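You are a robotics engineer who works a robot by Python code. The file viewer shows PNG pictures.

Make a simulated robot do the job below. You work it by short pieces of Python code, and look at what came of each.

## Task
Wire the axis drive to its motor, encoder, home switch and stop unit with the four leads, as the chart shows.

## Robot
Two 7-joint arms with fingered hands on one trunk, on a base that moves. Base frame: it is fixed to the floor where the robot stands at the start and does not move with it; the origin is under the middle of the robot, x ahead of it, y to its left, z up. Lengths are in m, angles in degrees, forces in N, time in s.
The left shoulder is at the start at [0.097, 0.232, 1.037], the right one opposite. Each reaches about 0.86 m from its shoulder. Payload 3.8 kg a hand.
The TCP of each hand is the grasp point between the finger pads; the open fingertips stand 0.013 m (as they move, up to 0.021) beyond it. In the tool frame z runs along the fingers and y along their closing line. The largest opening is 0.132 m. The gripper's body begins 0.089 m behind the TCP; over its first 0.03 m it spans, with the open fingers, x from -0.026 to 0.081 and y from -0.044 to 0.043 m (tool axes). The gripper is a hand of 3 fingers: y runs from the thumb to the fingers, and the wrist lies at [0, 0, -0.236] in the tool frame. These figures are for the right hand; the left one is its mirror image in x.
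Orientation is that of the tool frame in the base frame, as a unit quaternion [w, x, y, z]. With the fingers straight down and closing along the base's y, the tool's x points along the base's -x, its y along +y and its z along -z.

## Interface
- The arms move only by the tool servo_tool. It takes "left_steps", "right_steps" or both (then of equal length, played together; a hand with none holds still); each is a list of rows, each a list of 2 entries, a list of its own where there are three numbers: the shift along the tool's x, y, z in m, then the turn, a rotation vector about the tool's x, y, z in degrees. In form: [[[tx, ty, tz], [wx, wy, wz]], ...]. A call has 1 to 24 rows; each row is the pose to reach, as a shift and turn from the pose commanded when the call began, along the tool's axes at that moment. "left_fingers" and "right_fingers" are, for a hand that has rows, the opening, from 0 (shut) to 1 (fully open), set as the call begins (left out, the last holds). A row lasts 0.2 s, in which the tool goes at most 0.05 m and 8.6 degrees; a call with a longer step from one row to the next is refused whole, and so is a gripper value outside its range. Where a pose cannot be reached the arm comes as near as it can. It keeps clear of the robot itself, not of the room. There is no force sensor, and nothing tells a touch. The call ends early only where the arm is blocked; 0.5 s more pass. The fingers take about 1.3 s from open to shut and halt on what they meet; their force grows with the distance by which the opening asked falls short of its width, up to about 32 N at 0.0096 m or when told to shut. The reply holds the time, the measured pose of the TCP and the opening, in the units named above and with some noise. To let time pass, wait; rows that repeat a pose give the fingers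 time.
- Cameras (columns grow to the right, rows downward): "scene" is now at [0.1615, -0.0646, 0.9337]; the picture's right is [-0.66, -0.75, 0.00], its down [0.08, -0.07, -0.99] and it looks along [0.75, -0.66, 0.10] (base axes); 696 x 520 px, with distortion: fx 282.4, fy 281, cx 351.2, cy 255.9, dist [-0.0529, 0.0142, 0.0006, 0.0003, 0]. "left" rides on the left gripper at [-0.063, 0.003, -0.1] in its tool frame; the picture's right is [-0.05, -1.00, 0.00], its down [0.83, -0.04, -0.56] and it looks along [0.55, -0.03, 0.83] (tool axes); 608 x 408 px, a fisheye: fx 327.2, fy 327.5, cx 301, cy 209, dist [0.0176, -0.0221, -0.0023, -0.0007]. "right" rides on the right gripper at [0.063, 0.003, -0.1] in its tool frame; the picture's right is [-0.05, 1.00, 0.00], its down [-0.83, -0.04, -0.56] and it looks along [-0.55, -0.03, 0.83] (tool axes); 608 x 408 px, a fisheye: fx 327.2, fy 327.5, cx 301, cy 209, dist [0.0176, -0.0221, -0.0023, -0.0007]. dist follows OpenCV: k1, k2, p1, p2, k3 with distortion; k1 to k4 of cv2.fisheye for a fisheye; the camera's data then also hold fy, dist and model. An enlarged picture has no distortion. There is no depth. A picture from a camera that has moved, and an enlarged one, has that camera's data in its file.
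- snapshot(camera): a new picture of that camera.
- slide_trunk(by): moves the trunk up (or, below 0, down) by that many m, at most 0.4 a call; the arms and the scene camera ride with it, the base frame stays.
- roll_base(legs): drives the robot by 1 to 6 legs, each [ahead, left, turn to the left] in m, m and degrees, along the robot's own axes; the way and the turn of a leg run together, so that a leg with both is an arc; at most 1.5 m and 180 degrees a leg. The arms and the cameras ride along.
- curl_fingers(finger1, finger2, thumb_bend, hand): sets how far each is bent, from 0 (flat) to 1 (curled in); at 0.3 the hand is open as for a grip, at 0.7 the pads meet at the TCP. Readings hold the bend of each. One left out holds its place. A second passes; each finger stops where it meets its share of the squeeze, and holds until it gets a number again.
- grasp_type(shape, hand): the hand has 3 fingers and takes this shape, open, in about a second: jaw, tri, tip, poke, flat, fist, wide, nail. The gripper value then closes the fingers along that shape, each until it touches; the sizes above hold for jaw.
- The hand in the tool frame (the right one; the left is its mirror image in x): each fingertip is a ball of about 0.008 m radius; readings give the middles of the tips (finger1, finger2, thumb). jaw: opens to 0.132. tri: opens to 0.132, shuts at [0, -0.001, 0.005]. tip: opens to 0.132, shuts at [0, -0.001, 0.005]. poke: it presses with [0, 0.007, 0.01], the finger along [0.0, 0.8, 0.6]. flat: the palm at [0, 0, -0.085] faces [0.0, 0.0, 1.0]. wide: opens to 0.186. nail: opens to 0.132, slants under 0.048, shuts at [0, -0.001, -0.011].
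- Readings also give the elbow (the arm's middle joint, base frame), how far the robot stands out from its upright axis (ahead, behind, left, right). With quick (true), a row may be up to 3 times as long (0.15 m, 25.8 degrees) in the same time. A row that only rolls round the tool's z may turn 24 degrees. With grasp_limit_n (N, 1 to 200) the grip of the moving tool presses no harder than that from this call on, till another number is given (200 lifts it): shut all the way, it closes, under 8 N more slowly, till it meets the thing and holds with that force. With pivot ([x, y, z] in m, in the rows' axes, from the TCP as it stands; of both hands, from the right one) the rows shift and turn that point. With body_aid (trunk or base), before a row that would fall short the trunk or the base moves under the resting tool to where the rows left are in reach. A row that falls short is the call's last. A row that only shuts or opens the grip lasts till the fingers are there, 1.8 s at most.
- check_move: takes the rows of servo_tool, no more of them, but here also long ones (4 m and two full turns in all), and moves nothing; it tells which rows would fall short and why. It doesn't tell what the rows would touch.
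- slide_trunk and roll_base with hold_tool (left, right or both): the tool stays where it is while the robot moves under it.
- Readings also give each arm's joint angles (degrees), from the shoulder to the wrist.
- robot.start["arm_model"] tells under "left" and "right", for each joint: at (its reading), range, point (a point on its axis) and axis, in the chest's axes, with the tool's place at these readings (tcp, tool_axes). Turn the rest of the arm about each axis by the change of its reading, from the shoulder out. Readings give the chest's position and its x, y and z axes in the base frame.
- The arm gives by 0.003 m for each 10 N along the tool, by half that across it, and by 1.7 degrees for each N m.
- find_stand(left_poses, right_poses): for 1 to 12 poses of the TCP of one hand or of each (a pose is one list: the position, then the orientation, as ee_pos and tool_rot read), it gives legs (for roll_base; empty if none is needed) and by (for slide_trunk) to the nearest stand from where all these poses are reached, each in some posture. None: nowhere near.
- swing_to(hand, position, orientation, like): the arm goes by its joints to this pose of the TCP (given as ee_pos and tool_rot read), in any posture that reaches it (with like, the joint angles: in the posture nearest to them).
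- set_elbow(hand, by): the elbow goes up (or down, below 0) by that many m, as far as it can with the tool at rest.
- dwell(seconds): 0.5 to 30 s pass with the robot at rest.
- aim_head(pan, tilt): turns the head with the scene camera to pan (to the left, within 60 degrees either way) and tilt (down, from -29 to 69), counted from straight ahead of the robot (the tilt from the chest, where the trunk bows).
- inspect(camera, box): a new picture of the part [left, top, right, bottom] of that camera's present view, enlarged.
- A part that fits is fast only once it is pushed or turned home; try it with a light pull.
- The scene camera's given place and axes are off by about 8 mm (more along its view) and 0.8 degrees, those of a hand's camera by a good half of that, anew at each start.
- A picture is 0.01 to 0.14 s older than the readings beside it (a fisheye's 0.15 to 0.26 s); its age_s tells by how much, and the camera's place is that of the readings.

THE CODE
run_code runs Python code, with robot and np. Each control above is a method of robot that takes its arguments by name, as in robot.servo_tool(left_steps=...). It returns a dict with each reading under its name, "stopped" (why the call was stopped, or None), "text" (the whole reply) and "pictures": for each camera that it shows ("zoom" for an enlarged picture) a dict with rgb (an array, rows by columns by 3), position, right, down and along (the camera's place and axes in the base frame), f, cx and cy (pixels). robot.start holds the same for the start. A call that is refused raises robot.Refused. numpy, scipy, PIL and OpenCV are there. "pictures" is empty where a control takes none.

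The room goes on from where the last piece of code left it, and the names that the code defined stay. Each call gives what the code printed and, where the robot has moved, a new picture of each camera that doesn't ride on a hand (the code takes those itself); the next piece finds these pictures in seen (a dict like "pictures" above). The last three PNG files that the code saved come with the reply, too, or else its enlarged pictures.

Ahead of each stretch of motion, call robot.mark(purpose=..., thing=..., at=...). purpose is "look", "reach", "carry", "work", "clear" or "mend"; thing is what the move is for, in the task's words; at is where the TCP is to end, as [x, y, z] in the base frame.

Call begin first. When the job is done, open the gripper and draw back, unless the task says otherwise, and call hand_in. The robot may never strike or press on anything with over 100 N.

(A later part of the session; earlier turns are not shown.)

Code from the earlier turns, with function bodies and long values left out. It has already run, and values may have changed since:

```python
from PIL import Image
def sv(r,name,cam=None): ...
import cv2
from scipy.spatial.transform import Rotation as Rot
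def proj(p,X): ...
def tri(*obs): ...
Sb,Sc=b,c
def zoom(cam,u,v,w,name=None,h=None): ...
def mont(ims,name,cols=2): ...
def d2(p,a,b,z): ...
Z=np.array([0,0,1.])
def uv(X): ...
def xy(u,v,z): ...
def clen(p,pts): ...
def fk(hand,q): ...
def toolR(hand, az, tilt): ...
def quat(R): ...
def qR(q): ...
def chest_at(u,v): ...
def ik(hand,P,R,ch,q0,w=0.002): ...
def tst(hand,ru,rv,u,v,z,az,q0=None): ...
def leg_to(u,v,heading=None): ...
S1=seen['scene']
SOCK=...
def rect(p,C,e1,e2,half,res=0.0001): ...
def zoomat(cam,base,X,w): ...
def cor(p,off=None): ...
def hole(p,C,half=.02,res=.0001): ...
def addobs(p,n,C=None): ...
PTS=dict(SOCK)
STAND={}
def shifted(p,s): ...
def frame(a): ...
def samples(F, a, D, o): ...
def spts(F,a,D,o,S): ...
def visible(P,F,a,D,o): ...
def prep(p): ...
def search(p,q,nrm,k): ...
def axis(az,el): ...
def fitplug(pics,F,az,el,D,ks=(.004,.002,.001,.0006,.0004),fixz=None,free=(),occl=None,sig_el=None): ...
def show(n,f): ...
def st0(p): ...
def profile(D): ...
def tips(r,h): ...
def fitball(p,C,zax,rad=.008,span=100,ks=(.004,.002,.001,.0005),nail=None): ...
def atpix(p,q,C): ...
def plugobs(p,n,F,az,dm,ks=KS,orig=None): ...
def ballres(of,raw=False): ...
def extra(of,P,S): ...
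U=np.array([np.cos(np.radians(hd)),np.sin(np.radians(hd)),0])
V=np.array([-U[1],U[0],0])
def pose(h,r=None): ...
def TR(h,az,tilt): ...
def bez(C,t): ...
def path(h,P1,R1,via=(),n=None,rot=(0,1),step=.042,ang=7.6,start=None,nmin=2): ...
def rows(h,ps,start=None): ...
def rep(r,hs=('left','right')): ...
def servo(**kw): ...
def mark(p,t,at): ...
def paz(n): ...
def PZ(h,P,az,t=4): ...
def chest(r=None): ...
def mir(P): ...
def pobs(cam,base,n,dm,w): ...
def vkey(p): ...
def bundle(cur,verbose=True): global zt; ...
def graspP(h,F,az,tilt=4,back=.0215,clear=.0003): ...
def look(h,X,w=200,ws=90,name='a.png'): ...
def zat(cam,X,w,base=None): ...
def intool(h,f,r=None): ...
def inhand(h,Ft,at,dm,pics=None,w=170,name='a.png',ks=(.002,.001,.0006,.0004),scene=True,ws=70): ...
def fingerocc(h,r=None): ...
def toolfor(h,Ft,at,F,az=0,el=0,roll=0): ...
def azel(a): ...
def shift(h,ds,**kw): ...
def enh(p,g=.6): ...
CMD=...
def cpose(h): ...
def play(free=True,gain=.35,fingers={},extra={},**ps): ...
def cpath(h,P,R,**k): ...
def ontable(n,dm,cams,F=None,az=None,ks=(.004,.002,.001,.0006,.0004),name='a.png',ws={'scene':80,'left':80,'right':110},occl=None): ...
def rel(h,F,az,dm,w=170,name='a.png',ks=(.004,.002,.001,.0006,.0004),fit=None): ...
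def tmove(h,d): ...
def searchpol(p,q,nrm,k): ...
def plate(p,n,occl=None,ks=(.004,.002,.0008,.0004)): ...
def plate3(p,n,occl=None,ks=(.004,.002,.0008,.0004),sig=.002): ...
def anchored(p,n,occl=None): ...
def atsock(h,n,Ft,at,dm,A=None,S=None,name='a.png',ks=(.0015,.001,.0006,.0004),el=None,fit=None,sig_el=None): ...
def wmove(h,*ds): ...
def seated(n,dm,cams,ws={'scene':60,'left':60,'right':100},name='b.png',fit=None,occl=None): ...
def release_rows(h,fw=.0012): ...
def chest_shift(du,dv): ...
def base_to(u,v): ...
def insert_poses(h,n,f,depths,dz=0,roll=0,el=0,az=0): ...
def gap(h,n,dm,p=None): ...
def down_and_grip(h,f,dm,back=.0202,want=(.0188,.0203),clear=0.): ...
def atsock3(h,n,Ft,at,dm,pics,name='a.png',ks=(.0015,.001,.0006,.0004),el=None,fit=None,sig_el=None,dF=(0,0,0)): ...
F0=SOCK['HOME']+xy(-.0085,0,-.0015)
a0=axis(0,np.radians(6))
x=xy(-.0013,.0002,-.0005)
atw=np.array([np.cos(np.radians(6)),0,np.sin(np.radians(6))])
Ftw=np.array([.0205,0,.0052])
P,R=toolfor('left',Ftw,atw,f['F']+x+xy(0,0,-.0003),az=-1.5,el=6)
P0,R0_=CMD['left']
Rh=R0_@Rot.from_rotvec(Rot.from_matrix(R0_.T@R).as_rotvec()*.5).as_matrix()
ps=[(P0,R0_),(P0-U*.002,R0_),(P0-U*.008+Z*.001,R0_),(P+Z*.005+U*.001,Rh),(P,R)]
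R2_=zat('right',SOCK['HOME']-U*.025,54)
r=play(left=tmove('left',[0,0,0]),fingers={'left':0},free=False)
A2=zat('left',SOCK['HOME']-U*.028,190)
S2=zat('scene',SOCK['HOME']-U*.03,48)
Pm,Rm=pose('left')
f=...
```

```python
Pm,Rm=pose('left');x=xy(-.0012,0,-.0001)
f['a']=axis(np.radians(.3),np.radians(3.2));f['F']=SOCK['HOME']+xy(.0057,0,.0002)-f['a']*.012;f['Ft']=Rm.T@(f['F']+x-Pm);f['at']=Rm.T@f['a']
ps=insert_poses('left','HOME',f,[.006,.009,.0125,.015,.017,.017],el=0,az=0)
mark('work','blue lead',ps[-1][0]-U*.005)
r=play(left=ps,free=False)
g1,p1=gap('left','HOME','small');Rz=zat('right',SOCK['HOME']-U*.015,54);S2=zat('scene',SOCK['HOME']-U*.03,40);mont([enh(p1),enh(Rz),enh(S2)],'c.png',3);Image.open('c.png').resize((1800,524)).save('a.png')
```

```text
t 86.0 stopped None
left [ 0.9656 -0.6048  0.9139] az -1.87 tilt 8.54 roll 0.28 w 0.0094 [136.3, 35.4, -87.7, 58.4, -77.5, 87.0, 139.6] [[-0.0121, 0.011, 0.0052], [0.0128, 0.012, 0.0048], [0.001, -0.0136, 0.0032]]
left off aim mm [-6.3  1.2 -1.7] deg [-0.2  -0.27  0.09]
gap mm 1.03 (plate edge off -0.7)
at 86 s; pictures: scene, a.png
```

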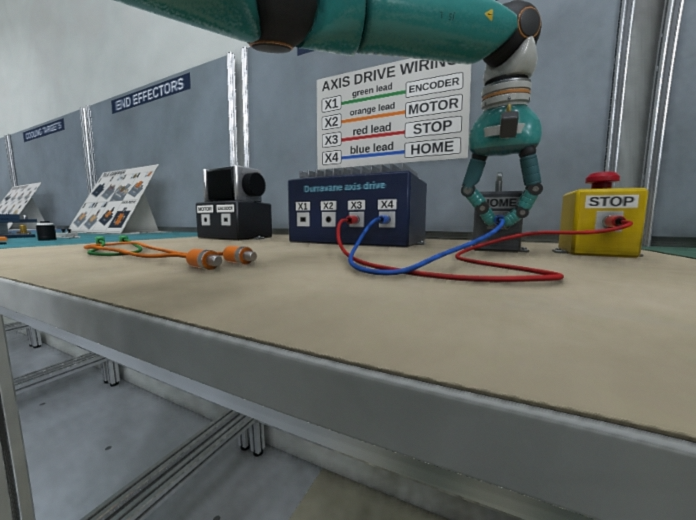

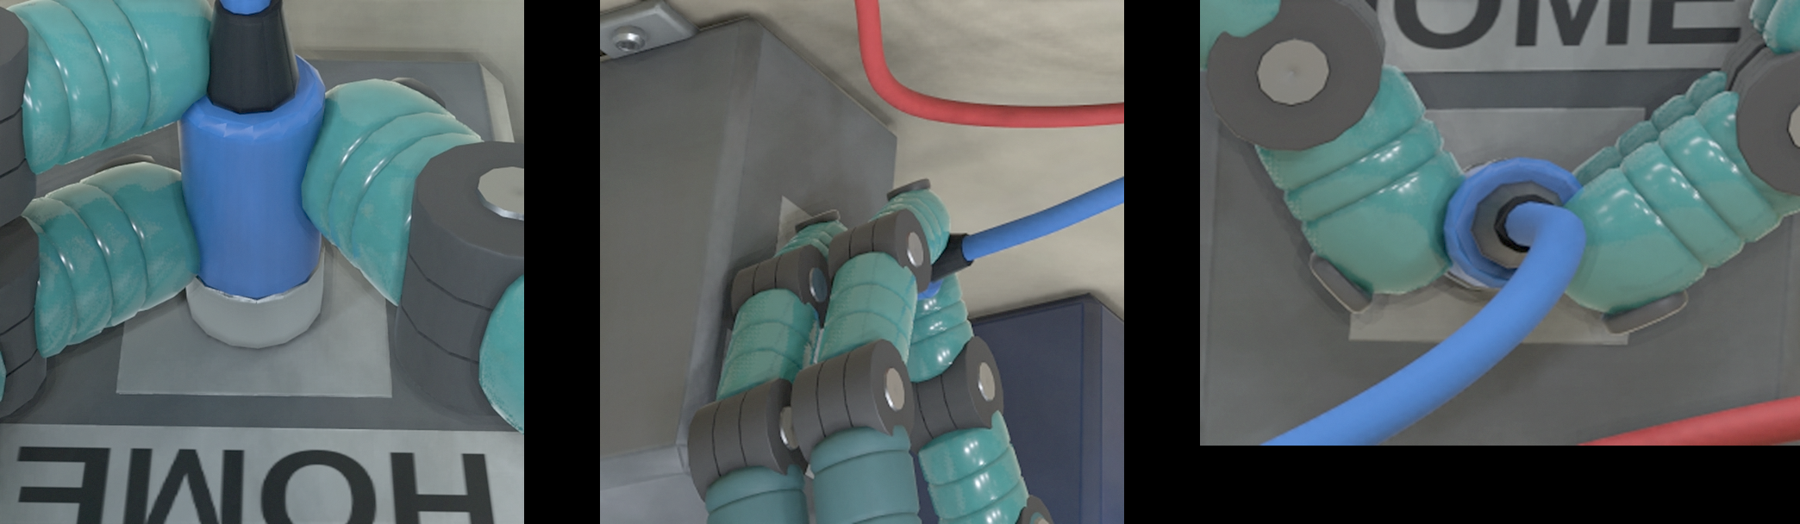

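```python
r=play(left=wmove('left',(-.004,0,0),(-.0072,0,0)),free=False)
g2,p2=gap('left','HOME','small');mont([enh(p1),enh(p2)],'a.png')
```

```text
t 86.7 stopped None
left [ 0.9636 -0.6045  0.9143] az -1.75 tilt 9.03 roll 0.41 w 0.0094 [136.4, 36.4, -87.7, 60.6, -77.8, 86.4, 141.0] [[-0.0121, 0.011, 0.0052], [0.0128, 0.012, 0.0048], [0.001, -0.0136, 0.0032]]
left off aim mm [-1.   1.6 -1.3] deg [-0.31  0.23 -0.03]
gap mm 0.85 (plate edge off -1.1)
at 87 s; pictures: scene, a.png
```

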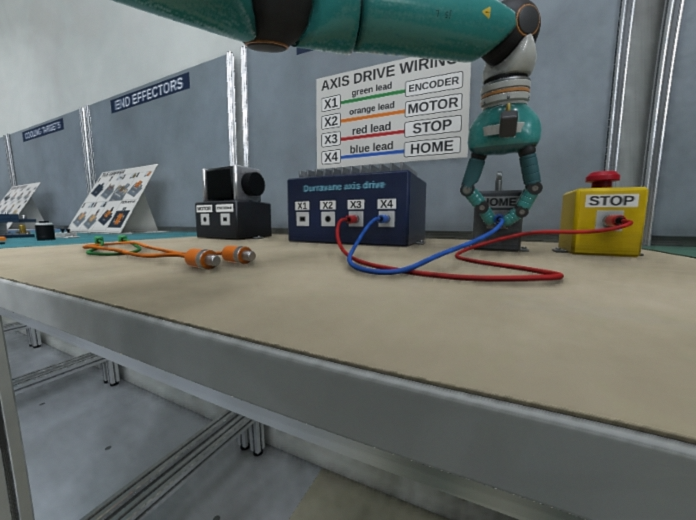

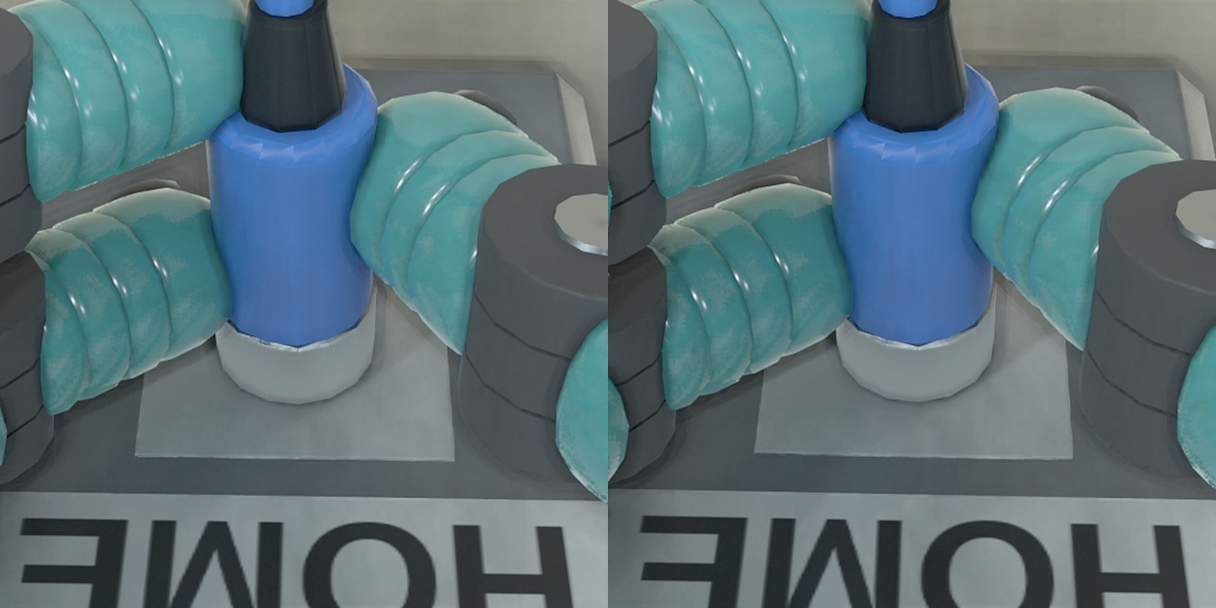

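```python
up=release_rows('left');PK=xy(.728,-.585,.975)
ps=up+path('left',PK,TR('left',-98,4),start=up[-1],via=[xy(.90,-.60,1.0)],rot=(.1,1),step=.035,ang=8.2)
c=robot.check_move(left_steps=rows('left',ps,CMD['left']));print(len(ps),c['text'])
if 'every row is in reach' in c['text']:
    mark('clear','blue lead',PK)
    r=play(left=ps,fingers={'left':.205},gain=.5)
    f1=seated('HOME','small',['right','scene'],name='b.png',ws={'scene':60,'left':56,'right':60})
    f2=seated('X4','small',['scene'],name='c.png',ws={'scene':60,'left':50})
    mont(f1['ims']+f2['ims'],'c.png',3);Image.open('c.png').resize((1800,524)).save('a.png')
```

```text
20 every row is in reach
left fingertips at the last pose, as now bent (base frame): [[0.424, -0.813, 0.968], [0.41, -0.833, 0.97], [0.438, -0.836, 0.971]]
t 91.2 stopped None
left [ 0.7256 -0.5834  0.974 ] az -97.90 tilt 3.85 roll -0.09 w 0.0276 [137.3, 56.5, -69.8, 111.2, -63.6, 94.1, 80.2] [[-0.0121, 0.0217, 0.0052], [0.0123, 0.0211, 0.0058], [-0.0004, -0.0228, 0.0042]]
left off aim mm [-2.4  1.6 -1. ] deg [ 0.09 -0.15 -0.1 ]
right plate seen off by mm [ 0.8 -1.4 -0.7] inl 0.99
scene plate seen off by mm [ 0.4 -0.6  0.2] inl 1.00
HOME [ 0.9874 -0.6059  0.9115] az -1.6 el 0.8 med 0.07mm inl 0.80 n 162 {'L': 32.0, 'R': 7.5, 'n': 12.0, 'r': 4.0}
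face-socket mm [-0.32 -0.49  0.  ]
scene plate seen off by mm [-0.4 -0.2  0.2] inl 1.00
X4 [ 0.9966 -0.4235  0.9115] az -2.4 el 0.4 med 0.08mm inl 0.81 n 68 {'L': 32.0, 'R': 7.5, 'n': 12.0, 'r': 4.0}
face-socket mm [ 8.23  1.93 -0.01]
at 91 s; pictures: scene, a.png
```

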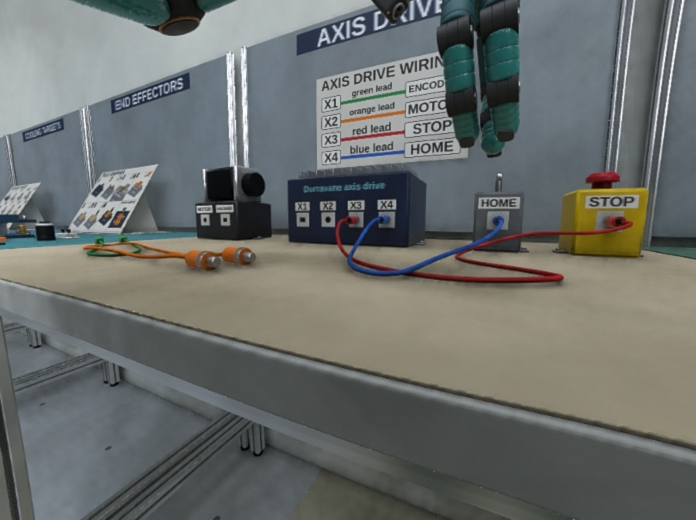

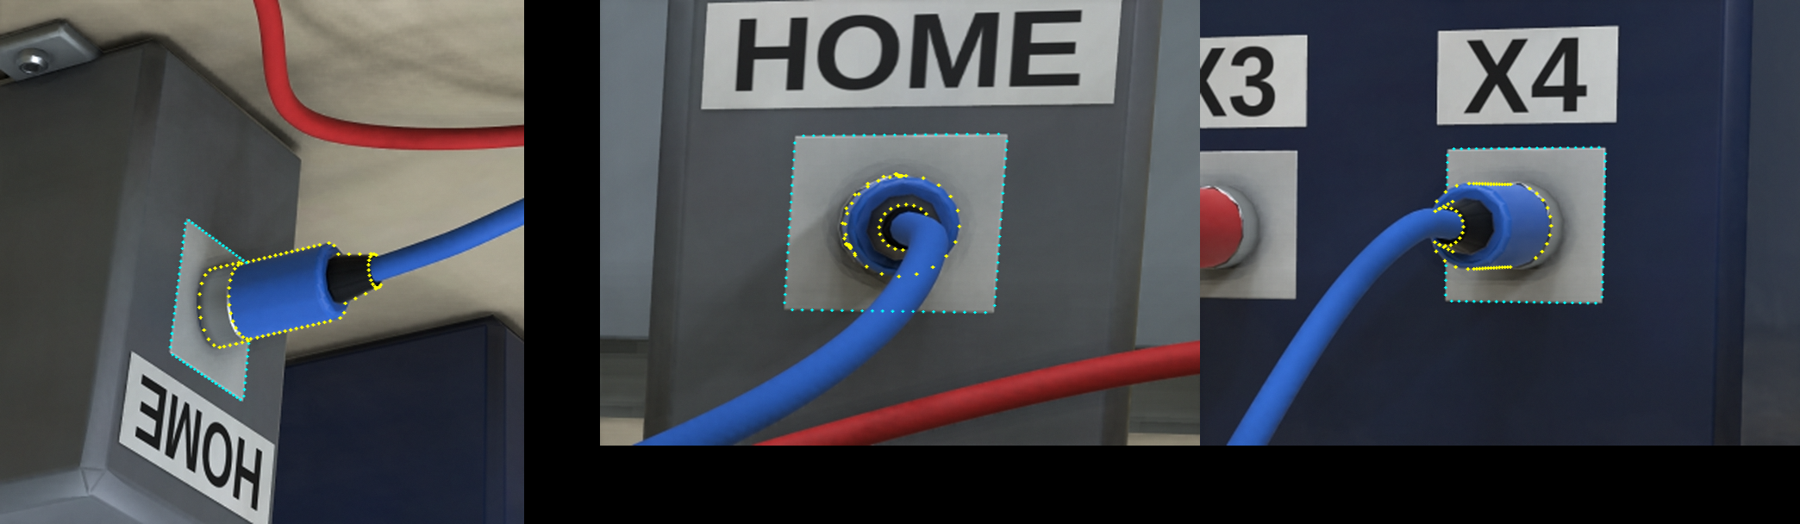

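```python
mark('reach','orange lead',PTS['o2F']+Z*.005+V*.02)
r=base_to(.318,-.362)
Lw=sv(robot.snapshot(camera='left'),'b.png');Lw['cam']='left'
f2=seated('X4','small',['right','scene'],name='c.png',ws={'scene':60,'left':56,'right':60})
fo1=rel('left',PTS['o1F'],paz('o1'),'orange',w=150,ks=(.006,.004,.002,.001,.0006,.0004),name='/tmp/o1.png')
fo2=rel('left',PTS['o2F'],paz('o2'),'orange',w=150,ks=(.006,.004,.002,.001,.0006,.0004),name='/tmp/o2.png')
mont(f2['ims'][:1]+fo1['ims']+fo2['ims'],'a.png',3)
```

```text
[0.004148916079947575, 0.26348750291352563, 0.0]
base [ 0.3184 -0.3705  0.    ] -23.5 None
t 94.3 stopped None
left [ 0.7291 -0.3269  0.9743] az -97.59 tilt 4.01 roll -0.12 w 0.0276 [137.3, 56.5, -69.8, 111.1, -63.7, 94.1, 80.2] [[-0.0121, 0.0217, 0.0052], [0.0123, 0.0211, 0.0058], [-0.0004, -0.0228, 0.0042]]
right [ 0.7483 -0.6822  1.0024] az 65.67 tilt 4.11 roll 0.15 w 0.0267 [120.9, 98.8, -56.8, 112.2, -62.7, 106.6, 73.7] [[0.0116, 0.0211, 0.0051], [-0.0117, 0.0215, 0.0057], [0.0001, -0.022, 0.0038]]
right plate seen off by mm [-0.6  0.3  0.1] inl 1.00
scene plate seen off by mm [-0.8 -0.7  0.1] inl 1.00
X4 [ 0.988  -0.4255  0.9115] az -0.2 el 0.2 med 0.07mm inl 0.81 n 179 {'L': 32.0, 'R': 7.5, 'n': 12.0, 'r': 4.0}
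face-socket mm [-0.39 -0.07 -0.02]
free [ 0.6851 -0.3394  0.8708] az -98.3 el 0.0 med 0.01mm inl 0.84 n 103 {'L': 32.0, 'R': 9.5, 'n': 12.0, 'r': 5.5}
in tool: F mm [ 10.9  42.2 104.5] yaw 0.7 pitch 4.0 rear [-21.   41.8 102.2]
on bench [ 0.6851 -0.3394  0.8707] az -98.3 el 0.0 med 0.01mm inl 0.84 n 103 {'L': 32.0, 'R': 9.5, 'n': 12.0, 'r': 5.5}
in tool: F mm [ 10.9  42.2 104.5] yaw 0.7 pitch 4.0 rear [-21.   41.8 102.3]
by aim [ 0.6851 -0.3394  0.8707] -98.3072237126342
free [ 0.7264 -0.3458  0.87  ] az -98.2 el 0.0 med 0.09mm inl 0.84 n 109 {'L': 32.0, 'R': 9.5, 'n': 12.0, 'r': 5.5}
in tool: F mm [ 11.8   0.4 105.3] yaw 0.6 pitch 4.0 rear [-20.2   0.  103.1]
on bench [ 0.7264 -0.3455  0.8707] az -98.2 el 0.0 med 0.09mm inl 0.84 n 109 {'L': 32.0, 'R': 9.5, 'n': 12.0, 'r': 5.5}
in tool: F mm [ 11.5   0.4 104.7] yaw 0.6 pitch 4.0 rear [-20.4   0.  102.4]
by aim [ 0.7264 -0.3455  0.8707] -98.20741767587386
at 94 s; pictures: scene, o1.png, o2.png, a.png
```

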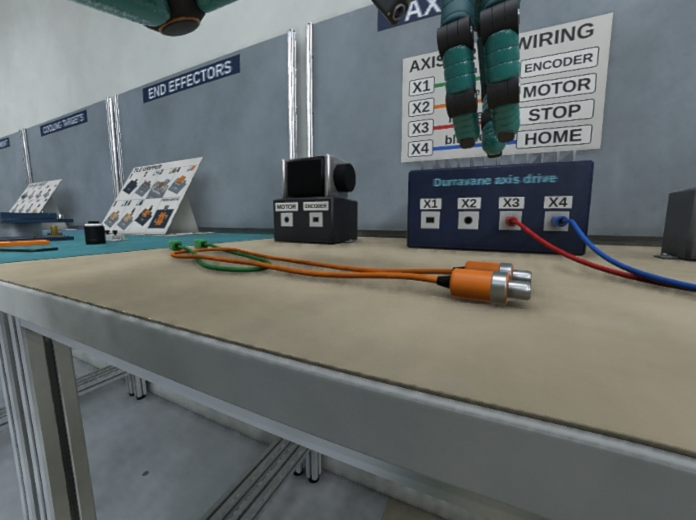

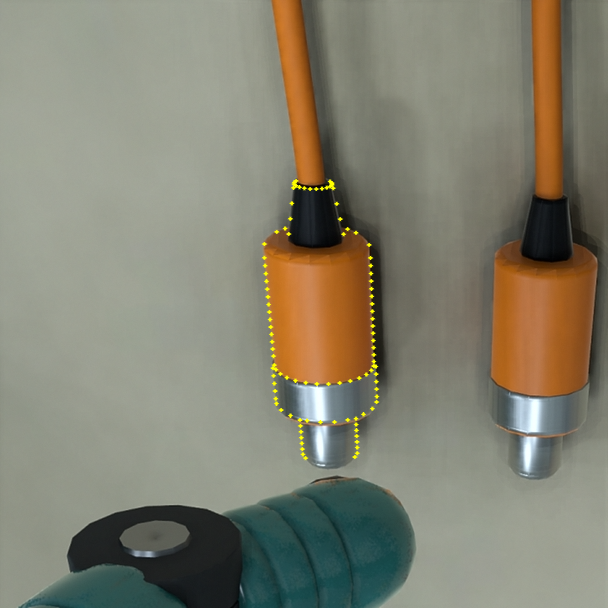

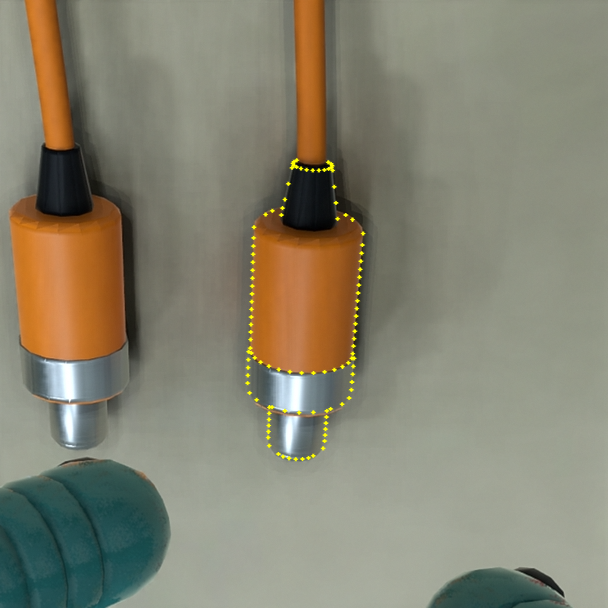

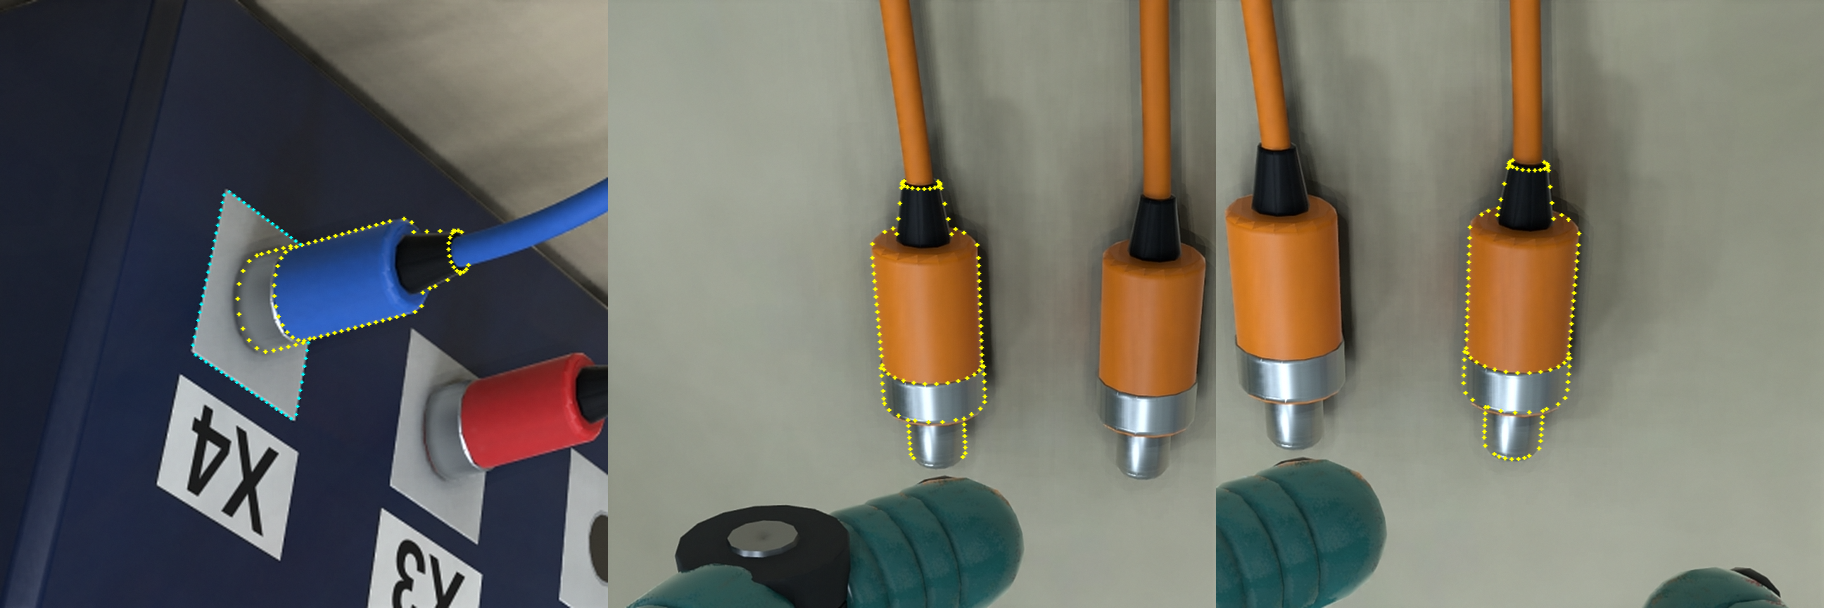

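```python
Pg,Rg_=graspP('left',fo2['Fc'],fo2['azc'],clear=.0003,back=.0205);yv=Rg_[:,1]
W1=Pg-yv*.002+Z*.011
r=play(left=cpath('left',W1,Rg_,via=[W1+Z*.04],step=.022),gain=.5)
fo2=rel('left',fo2['F'],fo2['az'],'orange',w=210,name='a.png')
```

```text
t 96.1 stopped None
left [ 0.7303 -0.3272  0.8861] az -98.26 tilt 4.06 roll -0.24 w 0.0276 [128.4, 55.8, -74.1, 117.5, -73.8, 86.6, 82.0] [[-0.0121, 0.0217, 0.0052], [0.0123, 0.0211, 0.0058], [-0.0004, -0.0228, 0.0042]]
left off aim mm [-1.1 -2.1  0.1] deg [0.24 0.06 0.05]
free [ 0.7256 -0.3452  0.8709] az -98.2 el 0.0 med 0.05mm inl 0.79 n 98 {'L': 32.0, 'R': 9.5, 'n': 12.0, 'r': 5.5}
in tool: F mm [17.4  2.1 16.5] yaw -0.1 pitch 4.1 rear [-14.5   2.1  14.2]
on bench [ 0.7256 -0.3454  0.8707] az -98.2 el 0.0 med 0.05mm inl 0.79 n 98 {'L': 32.0, 'R': 9.5, 'n': 12.0, 'r': 5.5}
in tool: F mm [17.5  2.1 16.7] yaw -0.1 pitch 4.1 rear [-14.4   2.1  14.4]
by aim [ 0.7261 -0.3443  0.8707] -98.1548196636789
at 96 s; pictures: scene, a.png
```

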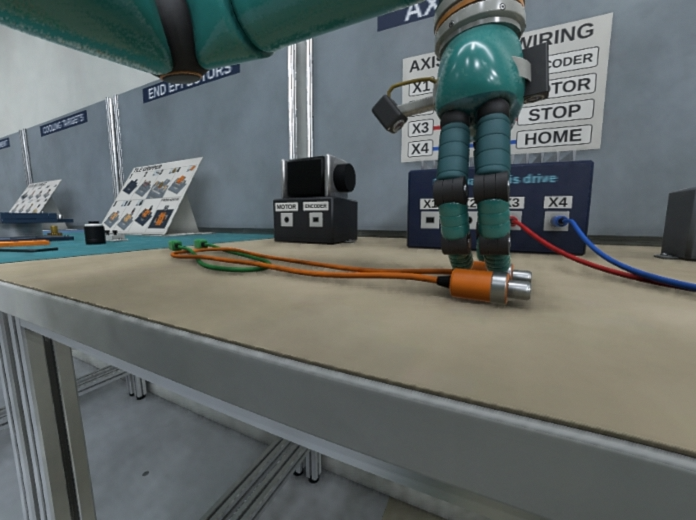

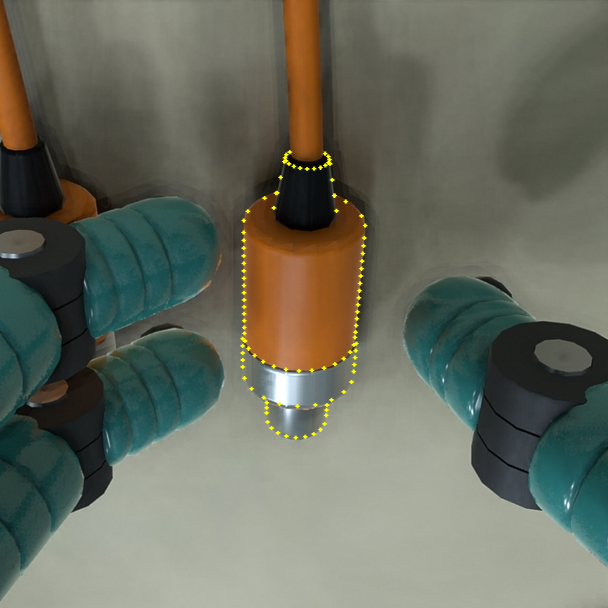

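```python
P0,R0_=CMD['left'];av=axis(np.radians(-98.2),0);yv=R0_[:,1]
ps=[(P0-av*.0014-yv*dy-Z*dz,R0_) for dy,dz in((.002,.0035),(.007,.0075),(.012,.011))]
r=play(left=ps,free=False)
g=rel('left',fo2['F']-yv*.009,fo2['az'],'orange',w=210,name='a.png',ks=(.005,.003,.002,.001,.0006,.0004))
```

```text
t 97.2 stopped None
left [ 0.7438 -0.3263  0.8761] az -98.16 tilt 3.75 roll -0.15 w 0.0277 [127.1, 55.5, -74.8, 115.5, -75.3, 86.3, 79.9] [[-0.0121, 0.0217, 0.0052], [0.0121, 0.0212, 0.0057], [-0.0004, -0.0228, 0.0042]]
left off aim mm [0.9 0.2 1. ] deg [ 0.03 -0.28 -0.08]
free [ 0.7369 -0.3491  0.8713] az -94.9 el 0.0 med 0.08mm inl 0.81 n 91 {'L': 32.0, 'R': 9.5, 'n': 12.0, 'r': 5.5}
in tool: F mm [23.2  3.6  6.4] yaw -3.3 pitch 3.8 rear [-8.7  5.4  4.3]
on bench [ 0.7369 -0.3489  0.8714] az -94.9 el 0.0 med 0.08mm inl 0.81 n 91 {'L': 32.0, 'R': 9.5, 'n': 12.0, 'r': 5.5}
in tool: F mm [23.1  3.6  6.2] yaw -3.3 pitch 3.8 rear [-8.8  5.4  4.1]
by aim [ 0.736  -0.3492  0.8705] -94.94233434681752
at 97 s; pictures: scene, a.png
```

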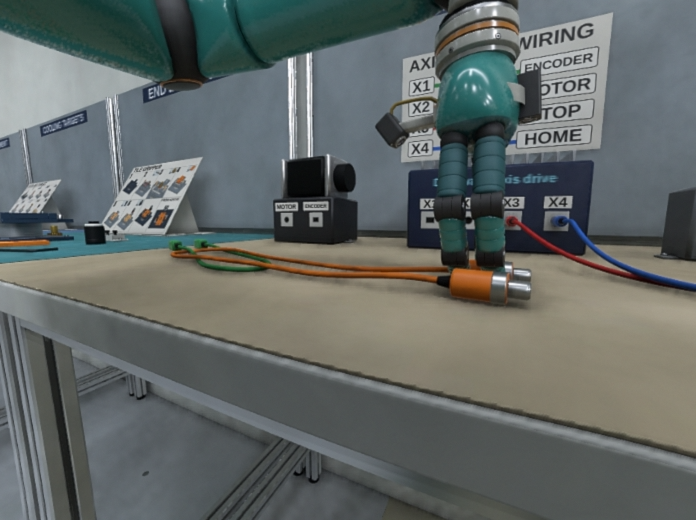

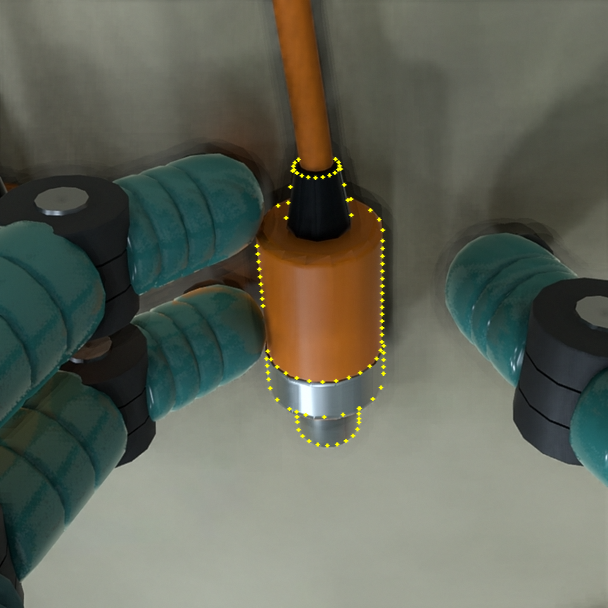

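```python
P0,R0_=CMD['left'];Rn=TR('left',-96,4)
r=play(left=[(P0+av*.001+yv*.0012,Rn),(P0+av*.0036+yv*.0012,Rn)],free=False)
g=rel('left',g['F'],g['az'],'orange',w=210,name='b.png')
Pm,Rm=pose('left');Ft=Rm.T@(g['F']-Pm)
if .0182<Ft[0]<.0208:
    r=play(left=tmove('left',[0,0,0]),fingers={'left':0},free=False)
    f,Ft,at,A,S=inhand('left',Ft*np.array([1,0.2,1]),np.array([1,-.03,.07]),'orange',ws=120,ks=(.003,.002,.001,.0006,.0004))
```

```text
t 97.9 stopped None
left [ 0.7428 -0.329   0.8758] az -96.41 tilt 3.97 roll -0.24 w 0.0276 [127.3, 55.0, -75.0, 115.6, -75.5, 86.1, 82.4] [[-0.0119, 0.0209, 0.0051], [0.0116, 0.0211, 0.0062], [-0.0004, -0.0228, 0.0042]]
left off aim mm [1.6 0.9 0.7] deg [ 0.21 -0.03  0.41]
free [ 0.7365 -0.3481  0.8703] az -94.6 el 0.0 med 0.01mm inl 0.85 n 85 {'L': 32.0, 'R': 9.5, 'n': 12.0, 'r': 5.5}
in tool: F mm [19.2  4.2  6.8] yaw -1.8 pitch 4.0 rear [-12.7   5.2   4.6]
on bench [ 0.7366 -0.3472  0.8712] az -94.6 el 0.0 med 0.01mm inl 0.85 n 85 {'L': 32.0, 'R': 9.5, 'n': 12.0, 'r': 5.5}
in tool: F mm [18.4  4.2  5.9] yaw -1.8 pitch 4.0 rear [-13.5   5.2   3.7]
by aim [ 0.7351 -0.3482  0.8705] -94.20010827952893
t 99.0 stopped None
left [ 0.7432 -0.3289  0.8757] az -96.26 tilt 3.97 roll -0.23 w 0.0161 [127.3, 55.0, -75.0, 115.6, -75.5, 86.1, 82.4] [[-0.012, 0.014, 0.0045], [0.0119, 0.0128, 0.0054], [-0.0002, -0.0151, 0.0022]]
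left off aim mm [2.  1.  0.6] deg [ 0.21 -0.03  0.25]
hand [ 0.7426 -0.3468  0.8702] az -94.1 el 0.4 med 0.07mm inl 0.80 n 61 {'L': 32.0, 'R': 9.5, 'n': 12.0, 'r': 5.5}
in tool: F mm [17.5 -1.3  6.7] yaw -2.2 pitch 3.6 rear [-14.5  -0.1   4.7]
at 99 s; pictures: scene, b.png, a.png
```

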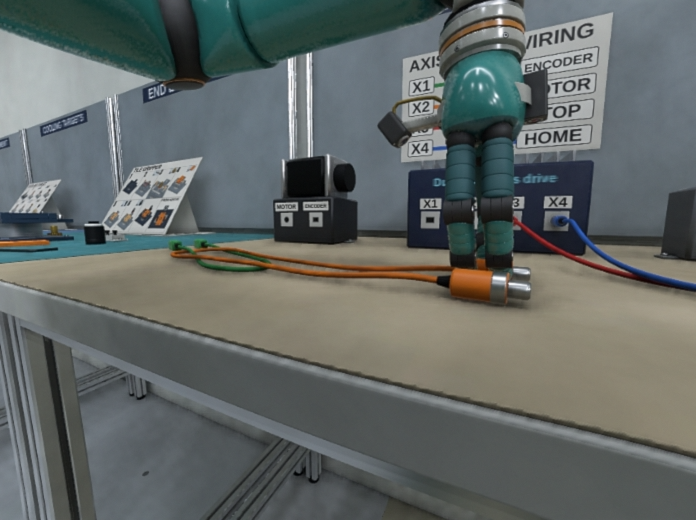

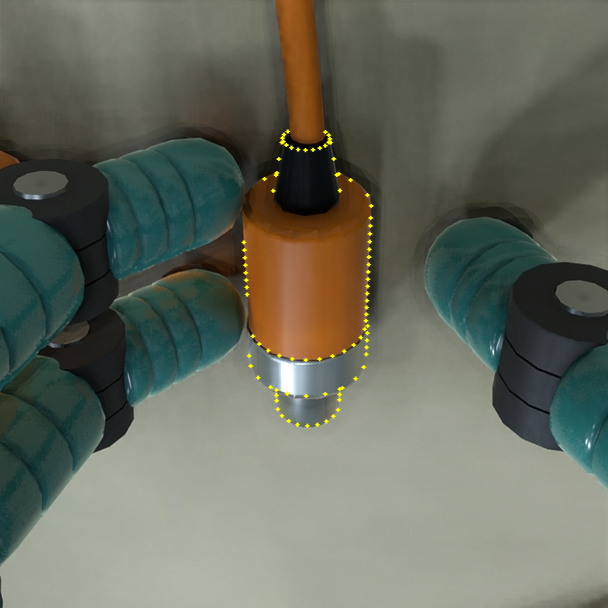

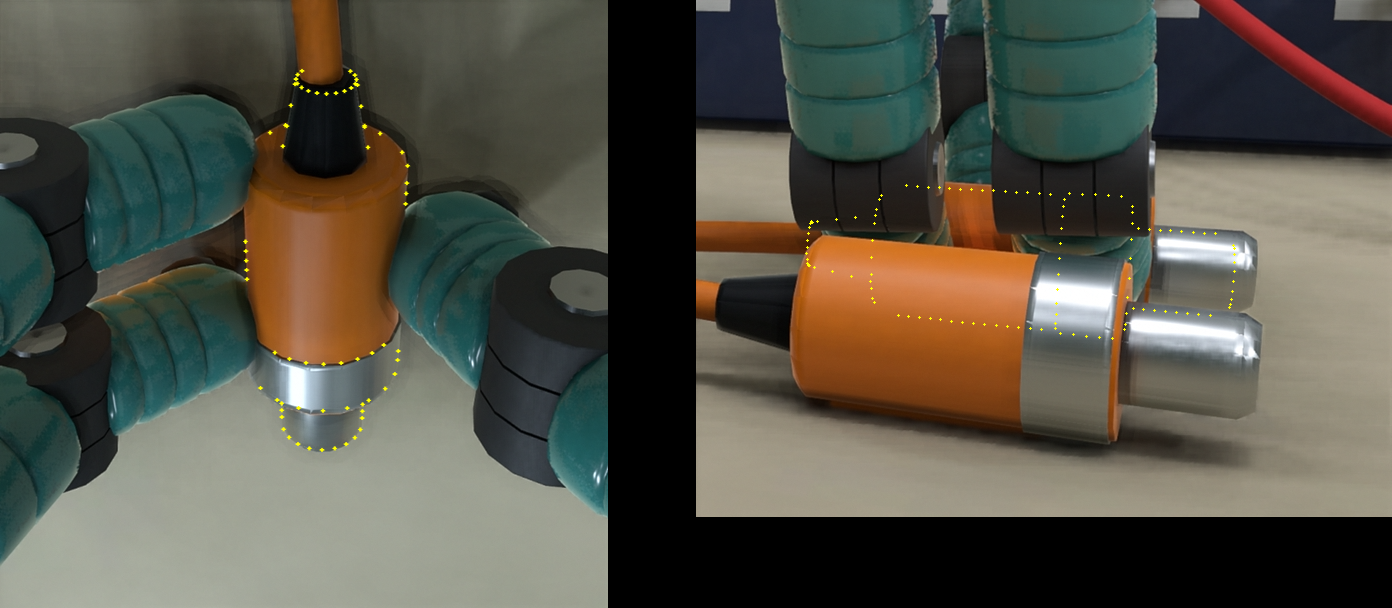

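```python
r=play(left=tmove('left',[0,0,0])+tmove('left',[-.0023,-.0006,0]),fingers={'left':.175},free=False)
g=rel('left',f['F'],f['az'],'orange',w=210,name='b.png')
r=play(left=tmove('left',[0,0,0]),fingers={'left':0},free=False)
f,Ft,at,A,S=inhand('left',np.array([.0198,-.001,.0065]),np.array([1,-.04,.07]),'orange',ws=120,ks=(.003,.002,.001,.0006,.0004))
```

```text
t 100.3 stopped None
left [ 0.7427 -0.3268  0.8754] az -96.26 tilt 3.87 roll -0.29 w 0.0235 [127.1, 55.4, -75.0, 115.8, -75.6, 86.0, 82.2] [[-0.0113, 0.0182, 0.005], [0.0117, 0.0192, 0.0053], [0.0, -0.0183, 0.0032]]
left off aim mm [0.7 0.8 0.5] deg [ 0.27 -0.13  0.26]
free [ 0.7417 -0.3476  0.8713] az -94.0 el 0.0 med 0.08mm inl 0.79 n 92 {'L': 32.0, 'R': 9.5, 'n': 12.0, 'r': 5.5}
in tool: F mm [20.4 -1.2  5.5] yaw -2.2 pitch 3.9 rear [-11.5   0.    3.3]
on bench [ 0.7417 -0.3478  0.871 ] az -94.0 el 0.0 med 0.08mm inl 0.79 n 92 {'L': 32.0, 'R': 9.5, 'n': 12.0, 'r': 5.5}
in tool: F mm [20.6 -1.2  5.8] yaw -2.2 pitch 3.9 rear [-11.3   0.    3.6]
by aim [ 0.7411 -0.3487  0.8706] -93.7623305251001
t 101.2 stopped None
left [ 0.7421 -0.3267  0.876 ] az -96.15 tilt 3.75 roll -0.09 w 0.0137 [127.2, 55.4, -75.0, 115.8, -75.3, 86.2, 82.3] [[-0.0117, 0.0154, 0.0049], [0.0122, 0.0135, 0.0048], [0.0, -0.0165, 0.004]]
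left off aim mm [0.  1.  1.1] deg [ 0.08 -0.25  0.15]
hand [ 0.7403 -0.3463  0.8716] az -92.6 el 1.2 med 0.07mm inl 0.80 n 65 {'L': 32.0, 'R': 9.5, 'n': 12.0, 'r': 5.5}
in tool: F mm [19.4 -0.3  5.7] yaw -3.5 pitch 2.6 rear [-12.6   1.6   4.2]
at 101 s; pictures: scene, b.png, a.png
```

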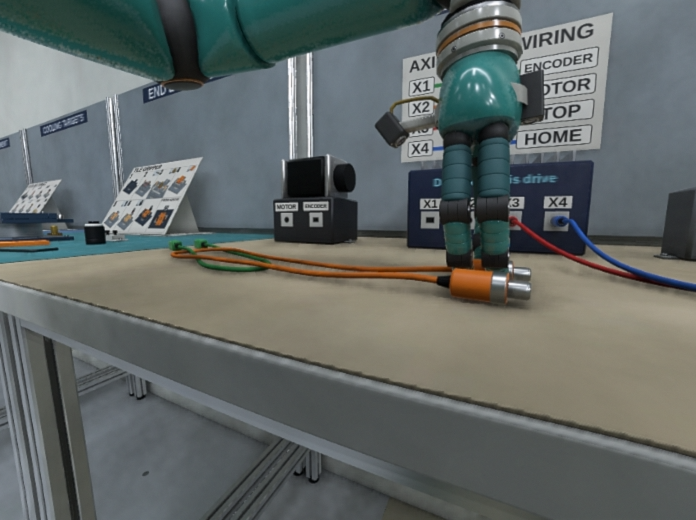

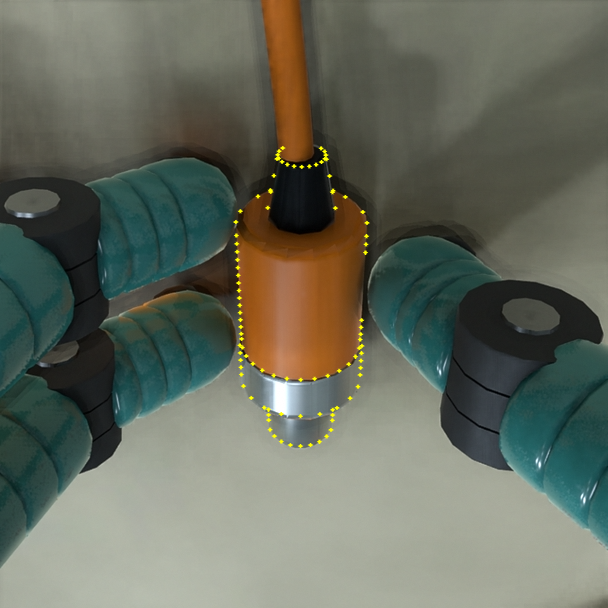

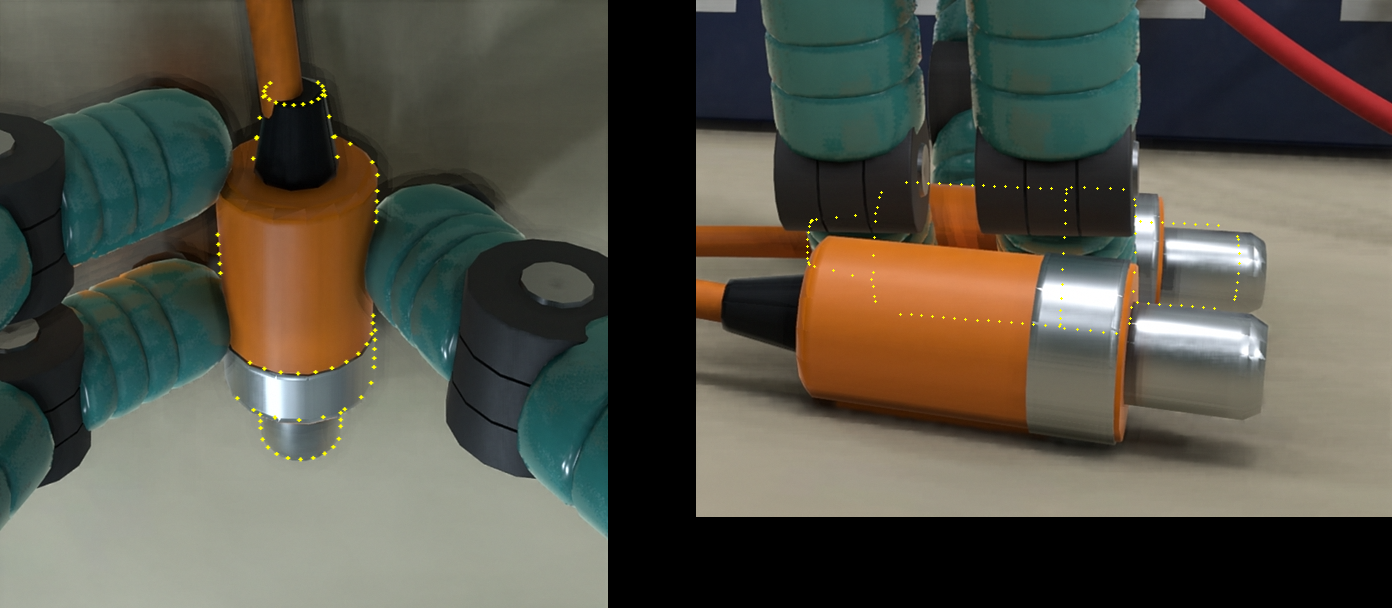

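```python
Sm3=zat('scene',SOCK['MOT']+Z*.05-V*.03,130)
Ss=dict(S1)
im=cv2.resize(S1['rgb'][135:255,110:250],None,fx=5,fy=5,interpolation=cv2.INTER_CUBIC)
im2=Sm3['rgb'].copy();im3=Sb['rgb'].copy()
for p,i in((cor(Sm3),im2),(shifted(cor(Sb),STAND[0]),im3)):
    for z in(.05,.1,.13):
        for v in(.02,-.09):
            for du,c in((0,(255,0,0)),(.02,(0,255,0))):
                w=proj(p,SOCK['MOT']+Z*z+V*v+U*du)[0];cv2.circle(i,(int(w[0]),int(w[1])),3,c,-1)
mont([im2,im3],'a.png')
```

```text
at 101 s; pictures: a.png
```

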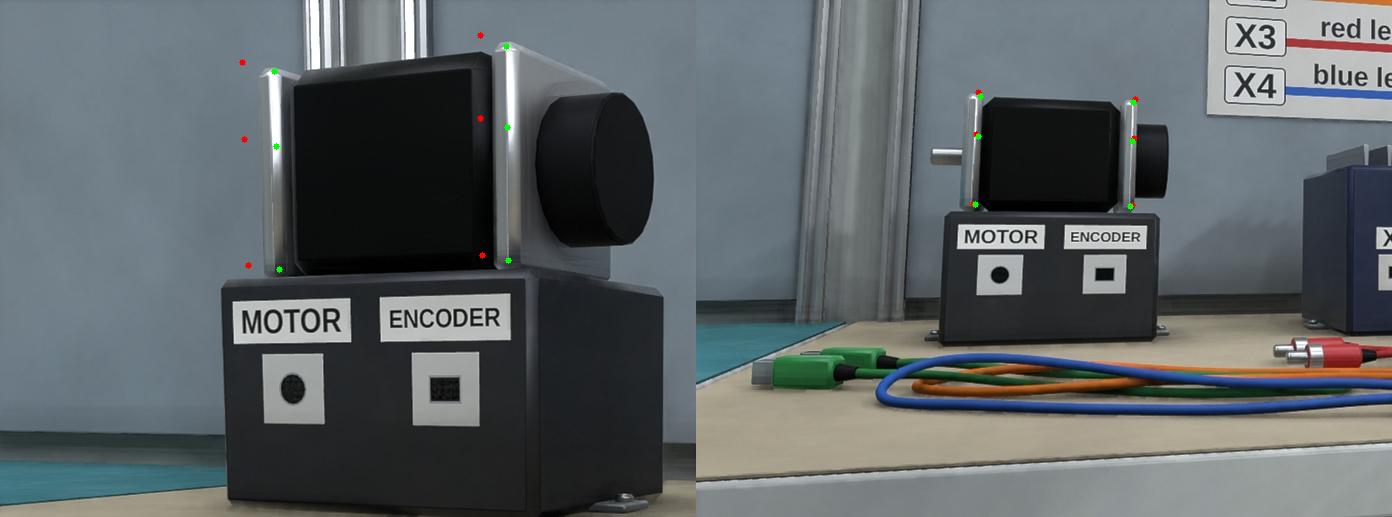

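```python
Pm,Rm=pose('left');Sh_=zat('scene',Pm+Rm@np.array([0,0,-.14]),230);im=Sh_['rgb'].copy()
for z in(-.09,-.11,-.13,-.15,-.17):
    for x_,c in((.02,(255,0,0)),(.03,(0,255,0)),(.04,(0,0,255)),(.05,(255,255,0))):
        w=proj(cor(Sh_),Pm+Rm@np.array([x_,0.015,z]))[0];cv2.circle(im,(int(w[0]),int(w[1])),2,c,-1)
Image.fromarray(im).save('a.png')
```

```text
at 101 s; pictures: a.png
```

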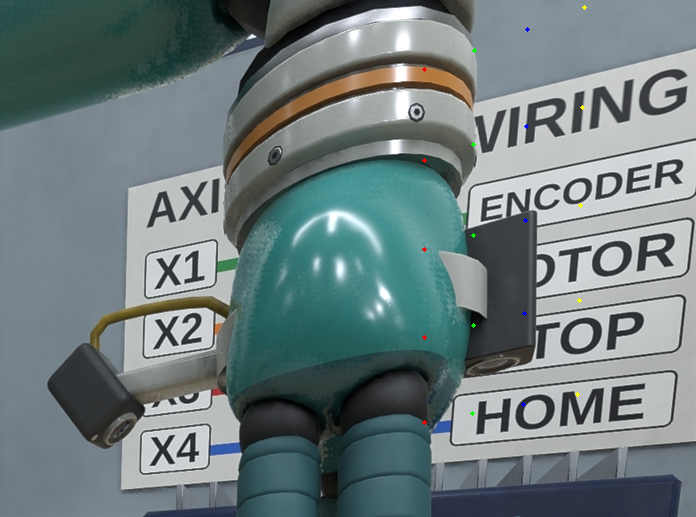

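```python
Ft=np.array([.0205,-.0005,.0065]);at=np.array([1,-np.tan(np.radians(4.5)),np.tan(np.radians(4))]);at/=np.linalg.norm(at)
P,R=toolfor('left',Ft,at,SOCK['MOT']-U*.022,el=1);P0=CMD['left'][0]
mark('carry','orange lead',P+U*.022)
ps=cpath('left',P,R,via=[P0+Z*.15+U*.02,xy(.86,-.10,1.04),P-U*.09+Z*.02],rot=(.1,.85),step=.036);print(len(ps))
c=robot.check_move(left_steps=rows('left',ps,CMD['left']));print(c['text'])
def measure(h,n,Ft,at,dm,ks=(.0025,.0015,.001,.0006,.0004),other=None,fit=None,**k):
    Pm,Rm=pose(h);F=Pm+Rm@Ft;pics=[zat(h,F*.7+SOCK[n]*.3-U*.012,190),zat('scene',F*.7+SOCK[n]*.3-U*.012,60)]
    if other: pics.append(zat(other,F-U*.012,60))
    f=atsock3(h,n,Ft,at,dm,pics,ks=ks,name='/tmp/m.png',fit=fit,**k);f['raw']=pics
    mont([cv2.resize(enh(dict(rgb=i),.7),None,fx=1.15,fy=1.15,interpolation=cv2.INTER_CUBIC) for i in f['ims'][:2]],'a.png',2);return f
if 'every row is in reach' in c['text']:
    r=play(left=ps)
    f=measure('left','MOT',Ft,at,'orange')
```

```text
19
every row is in reach
left fingertips at the last pose, as now bent (base frame): [[0.869, -0.343, 0.91], [0.89, -0.354, 0.912], [0.894, -0.323, 0.912]]
t 105.4 stopped None
left [0.946  0.0521 0.9146] az -4.58 tilt 5.14 roll -0.24 w 0.0137 [123.2, 78.8, -81.2, 64.7, -80.0, 92.8, 98.9] [[-0.0117, 0.0154, 0.0049], [0.0122, 0.0135, 0.0048], [-0.0004, -0.0147, 0.0028]]
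left off aim mm [ 0.8 -1.  -1.6] deg [0.16 0.15 0.08]
left plate seen off by mm [-1.8 -0.5  0.5] inl 0.97
scene plate seen off by mm [ 0.1 -0.5 -0.1] inl 1.00
all [0.9677 0.0534 0.9113] az 1.9 el 0.3 med 0.14mm inl 0.68 n 108 {'L': 32.0, 'R': 9.5, 'n': 12.0, 'r': 5.5}
in tool: F mm [19.5 -2.3  4.6] yaw -6.5 pitch 4.8 rear [-12.2   1.3   1.9]
tip-socket mm [-8.45  1.74 -0.13]
at 105 s; pictures: scene, a.png
```

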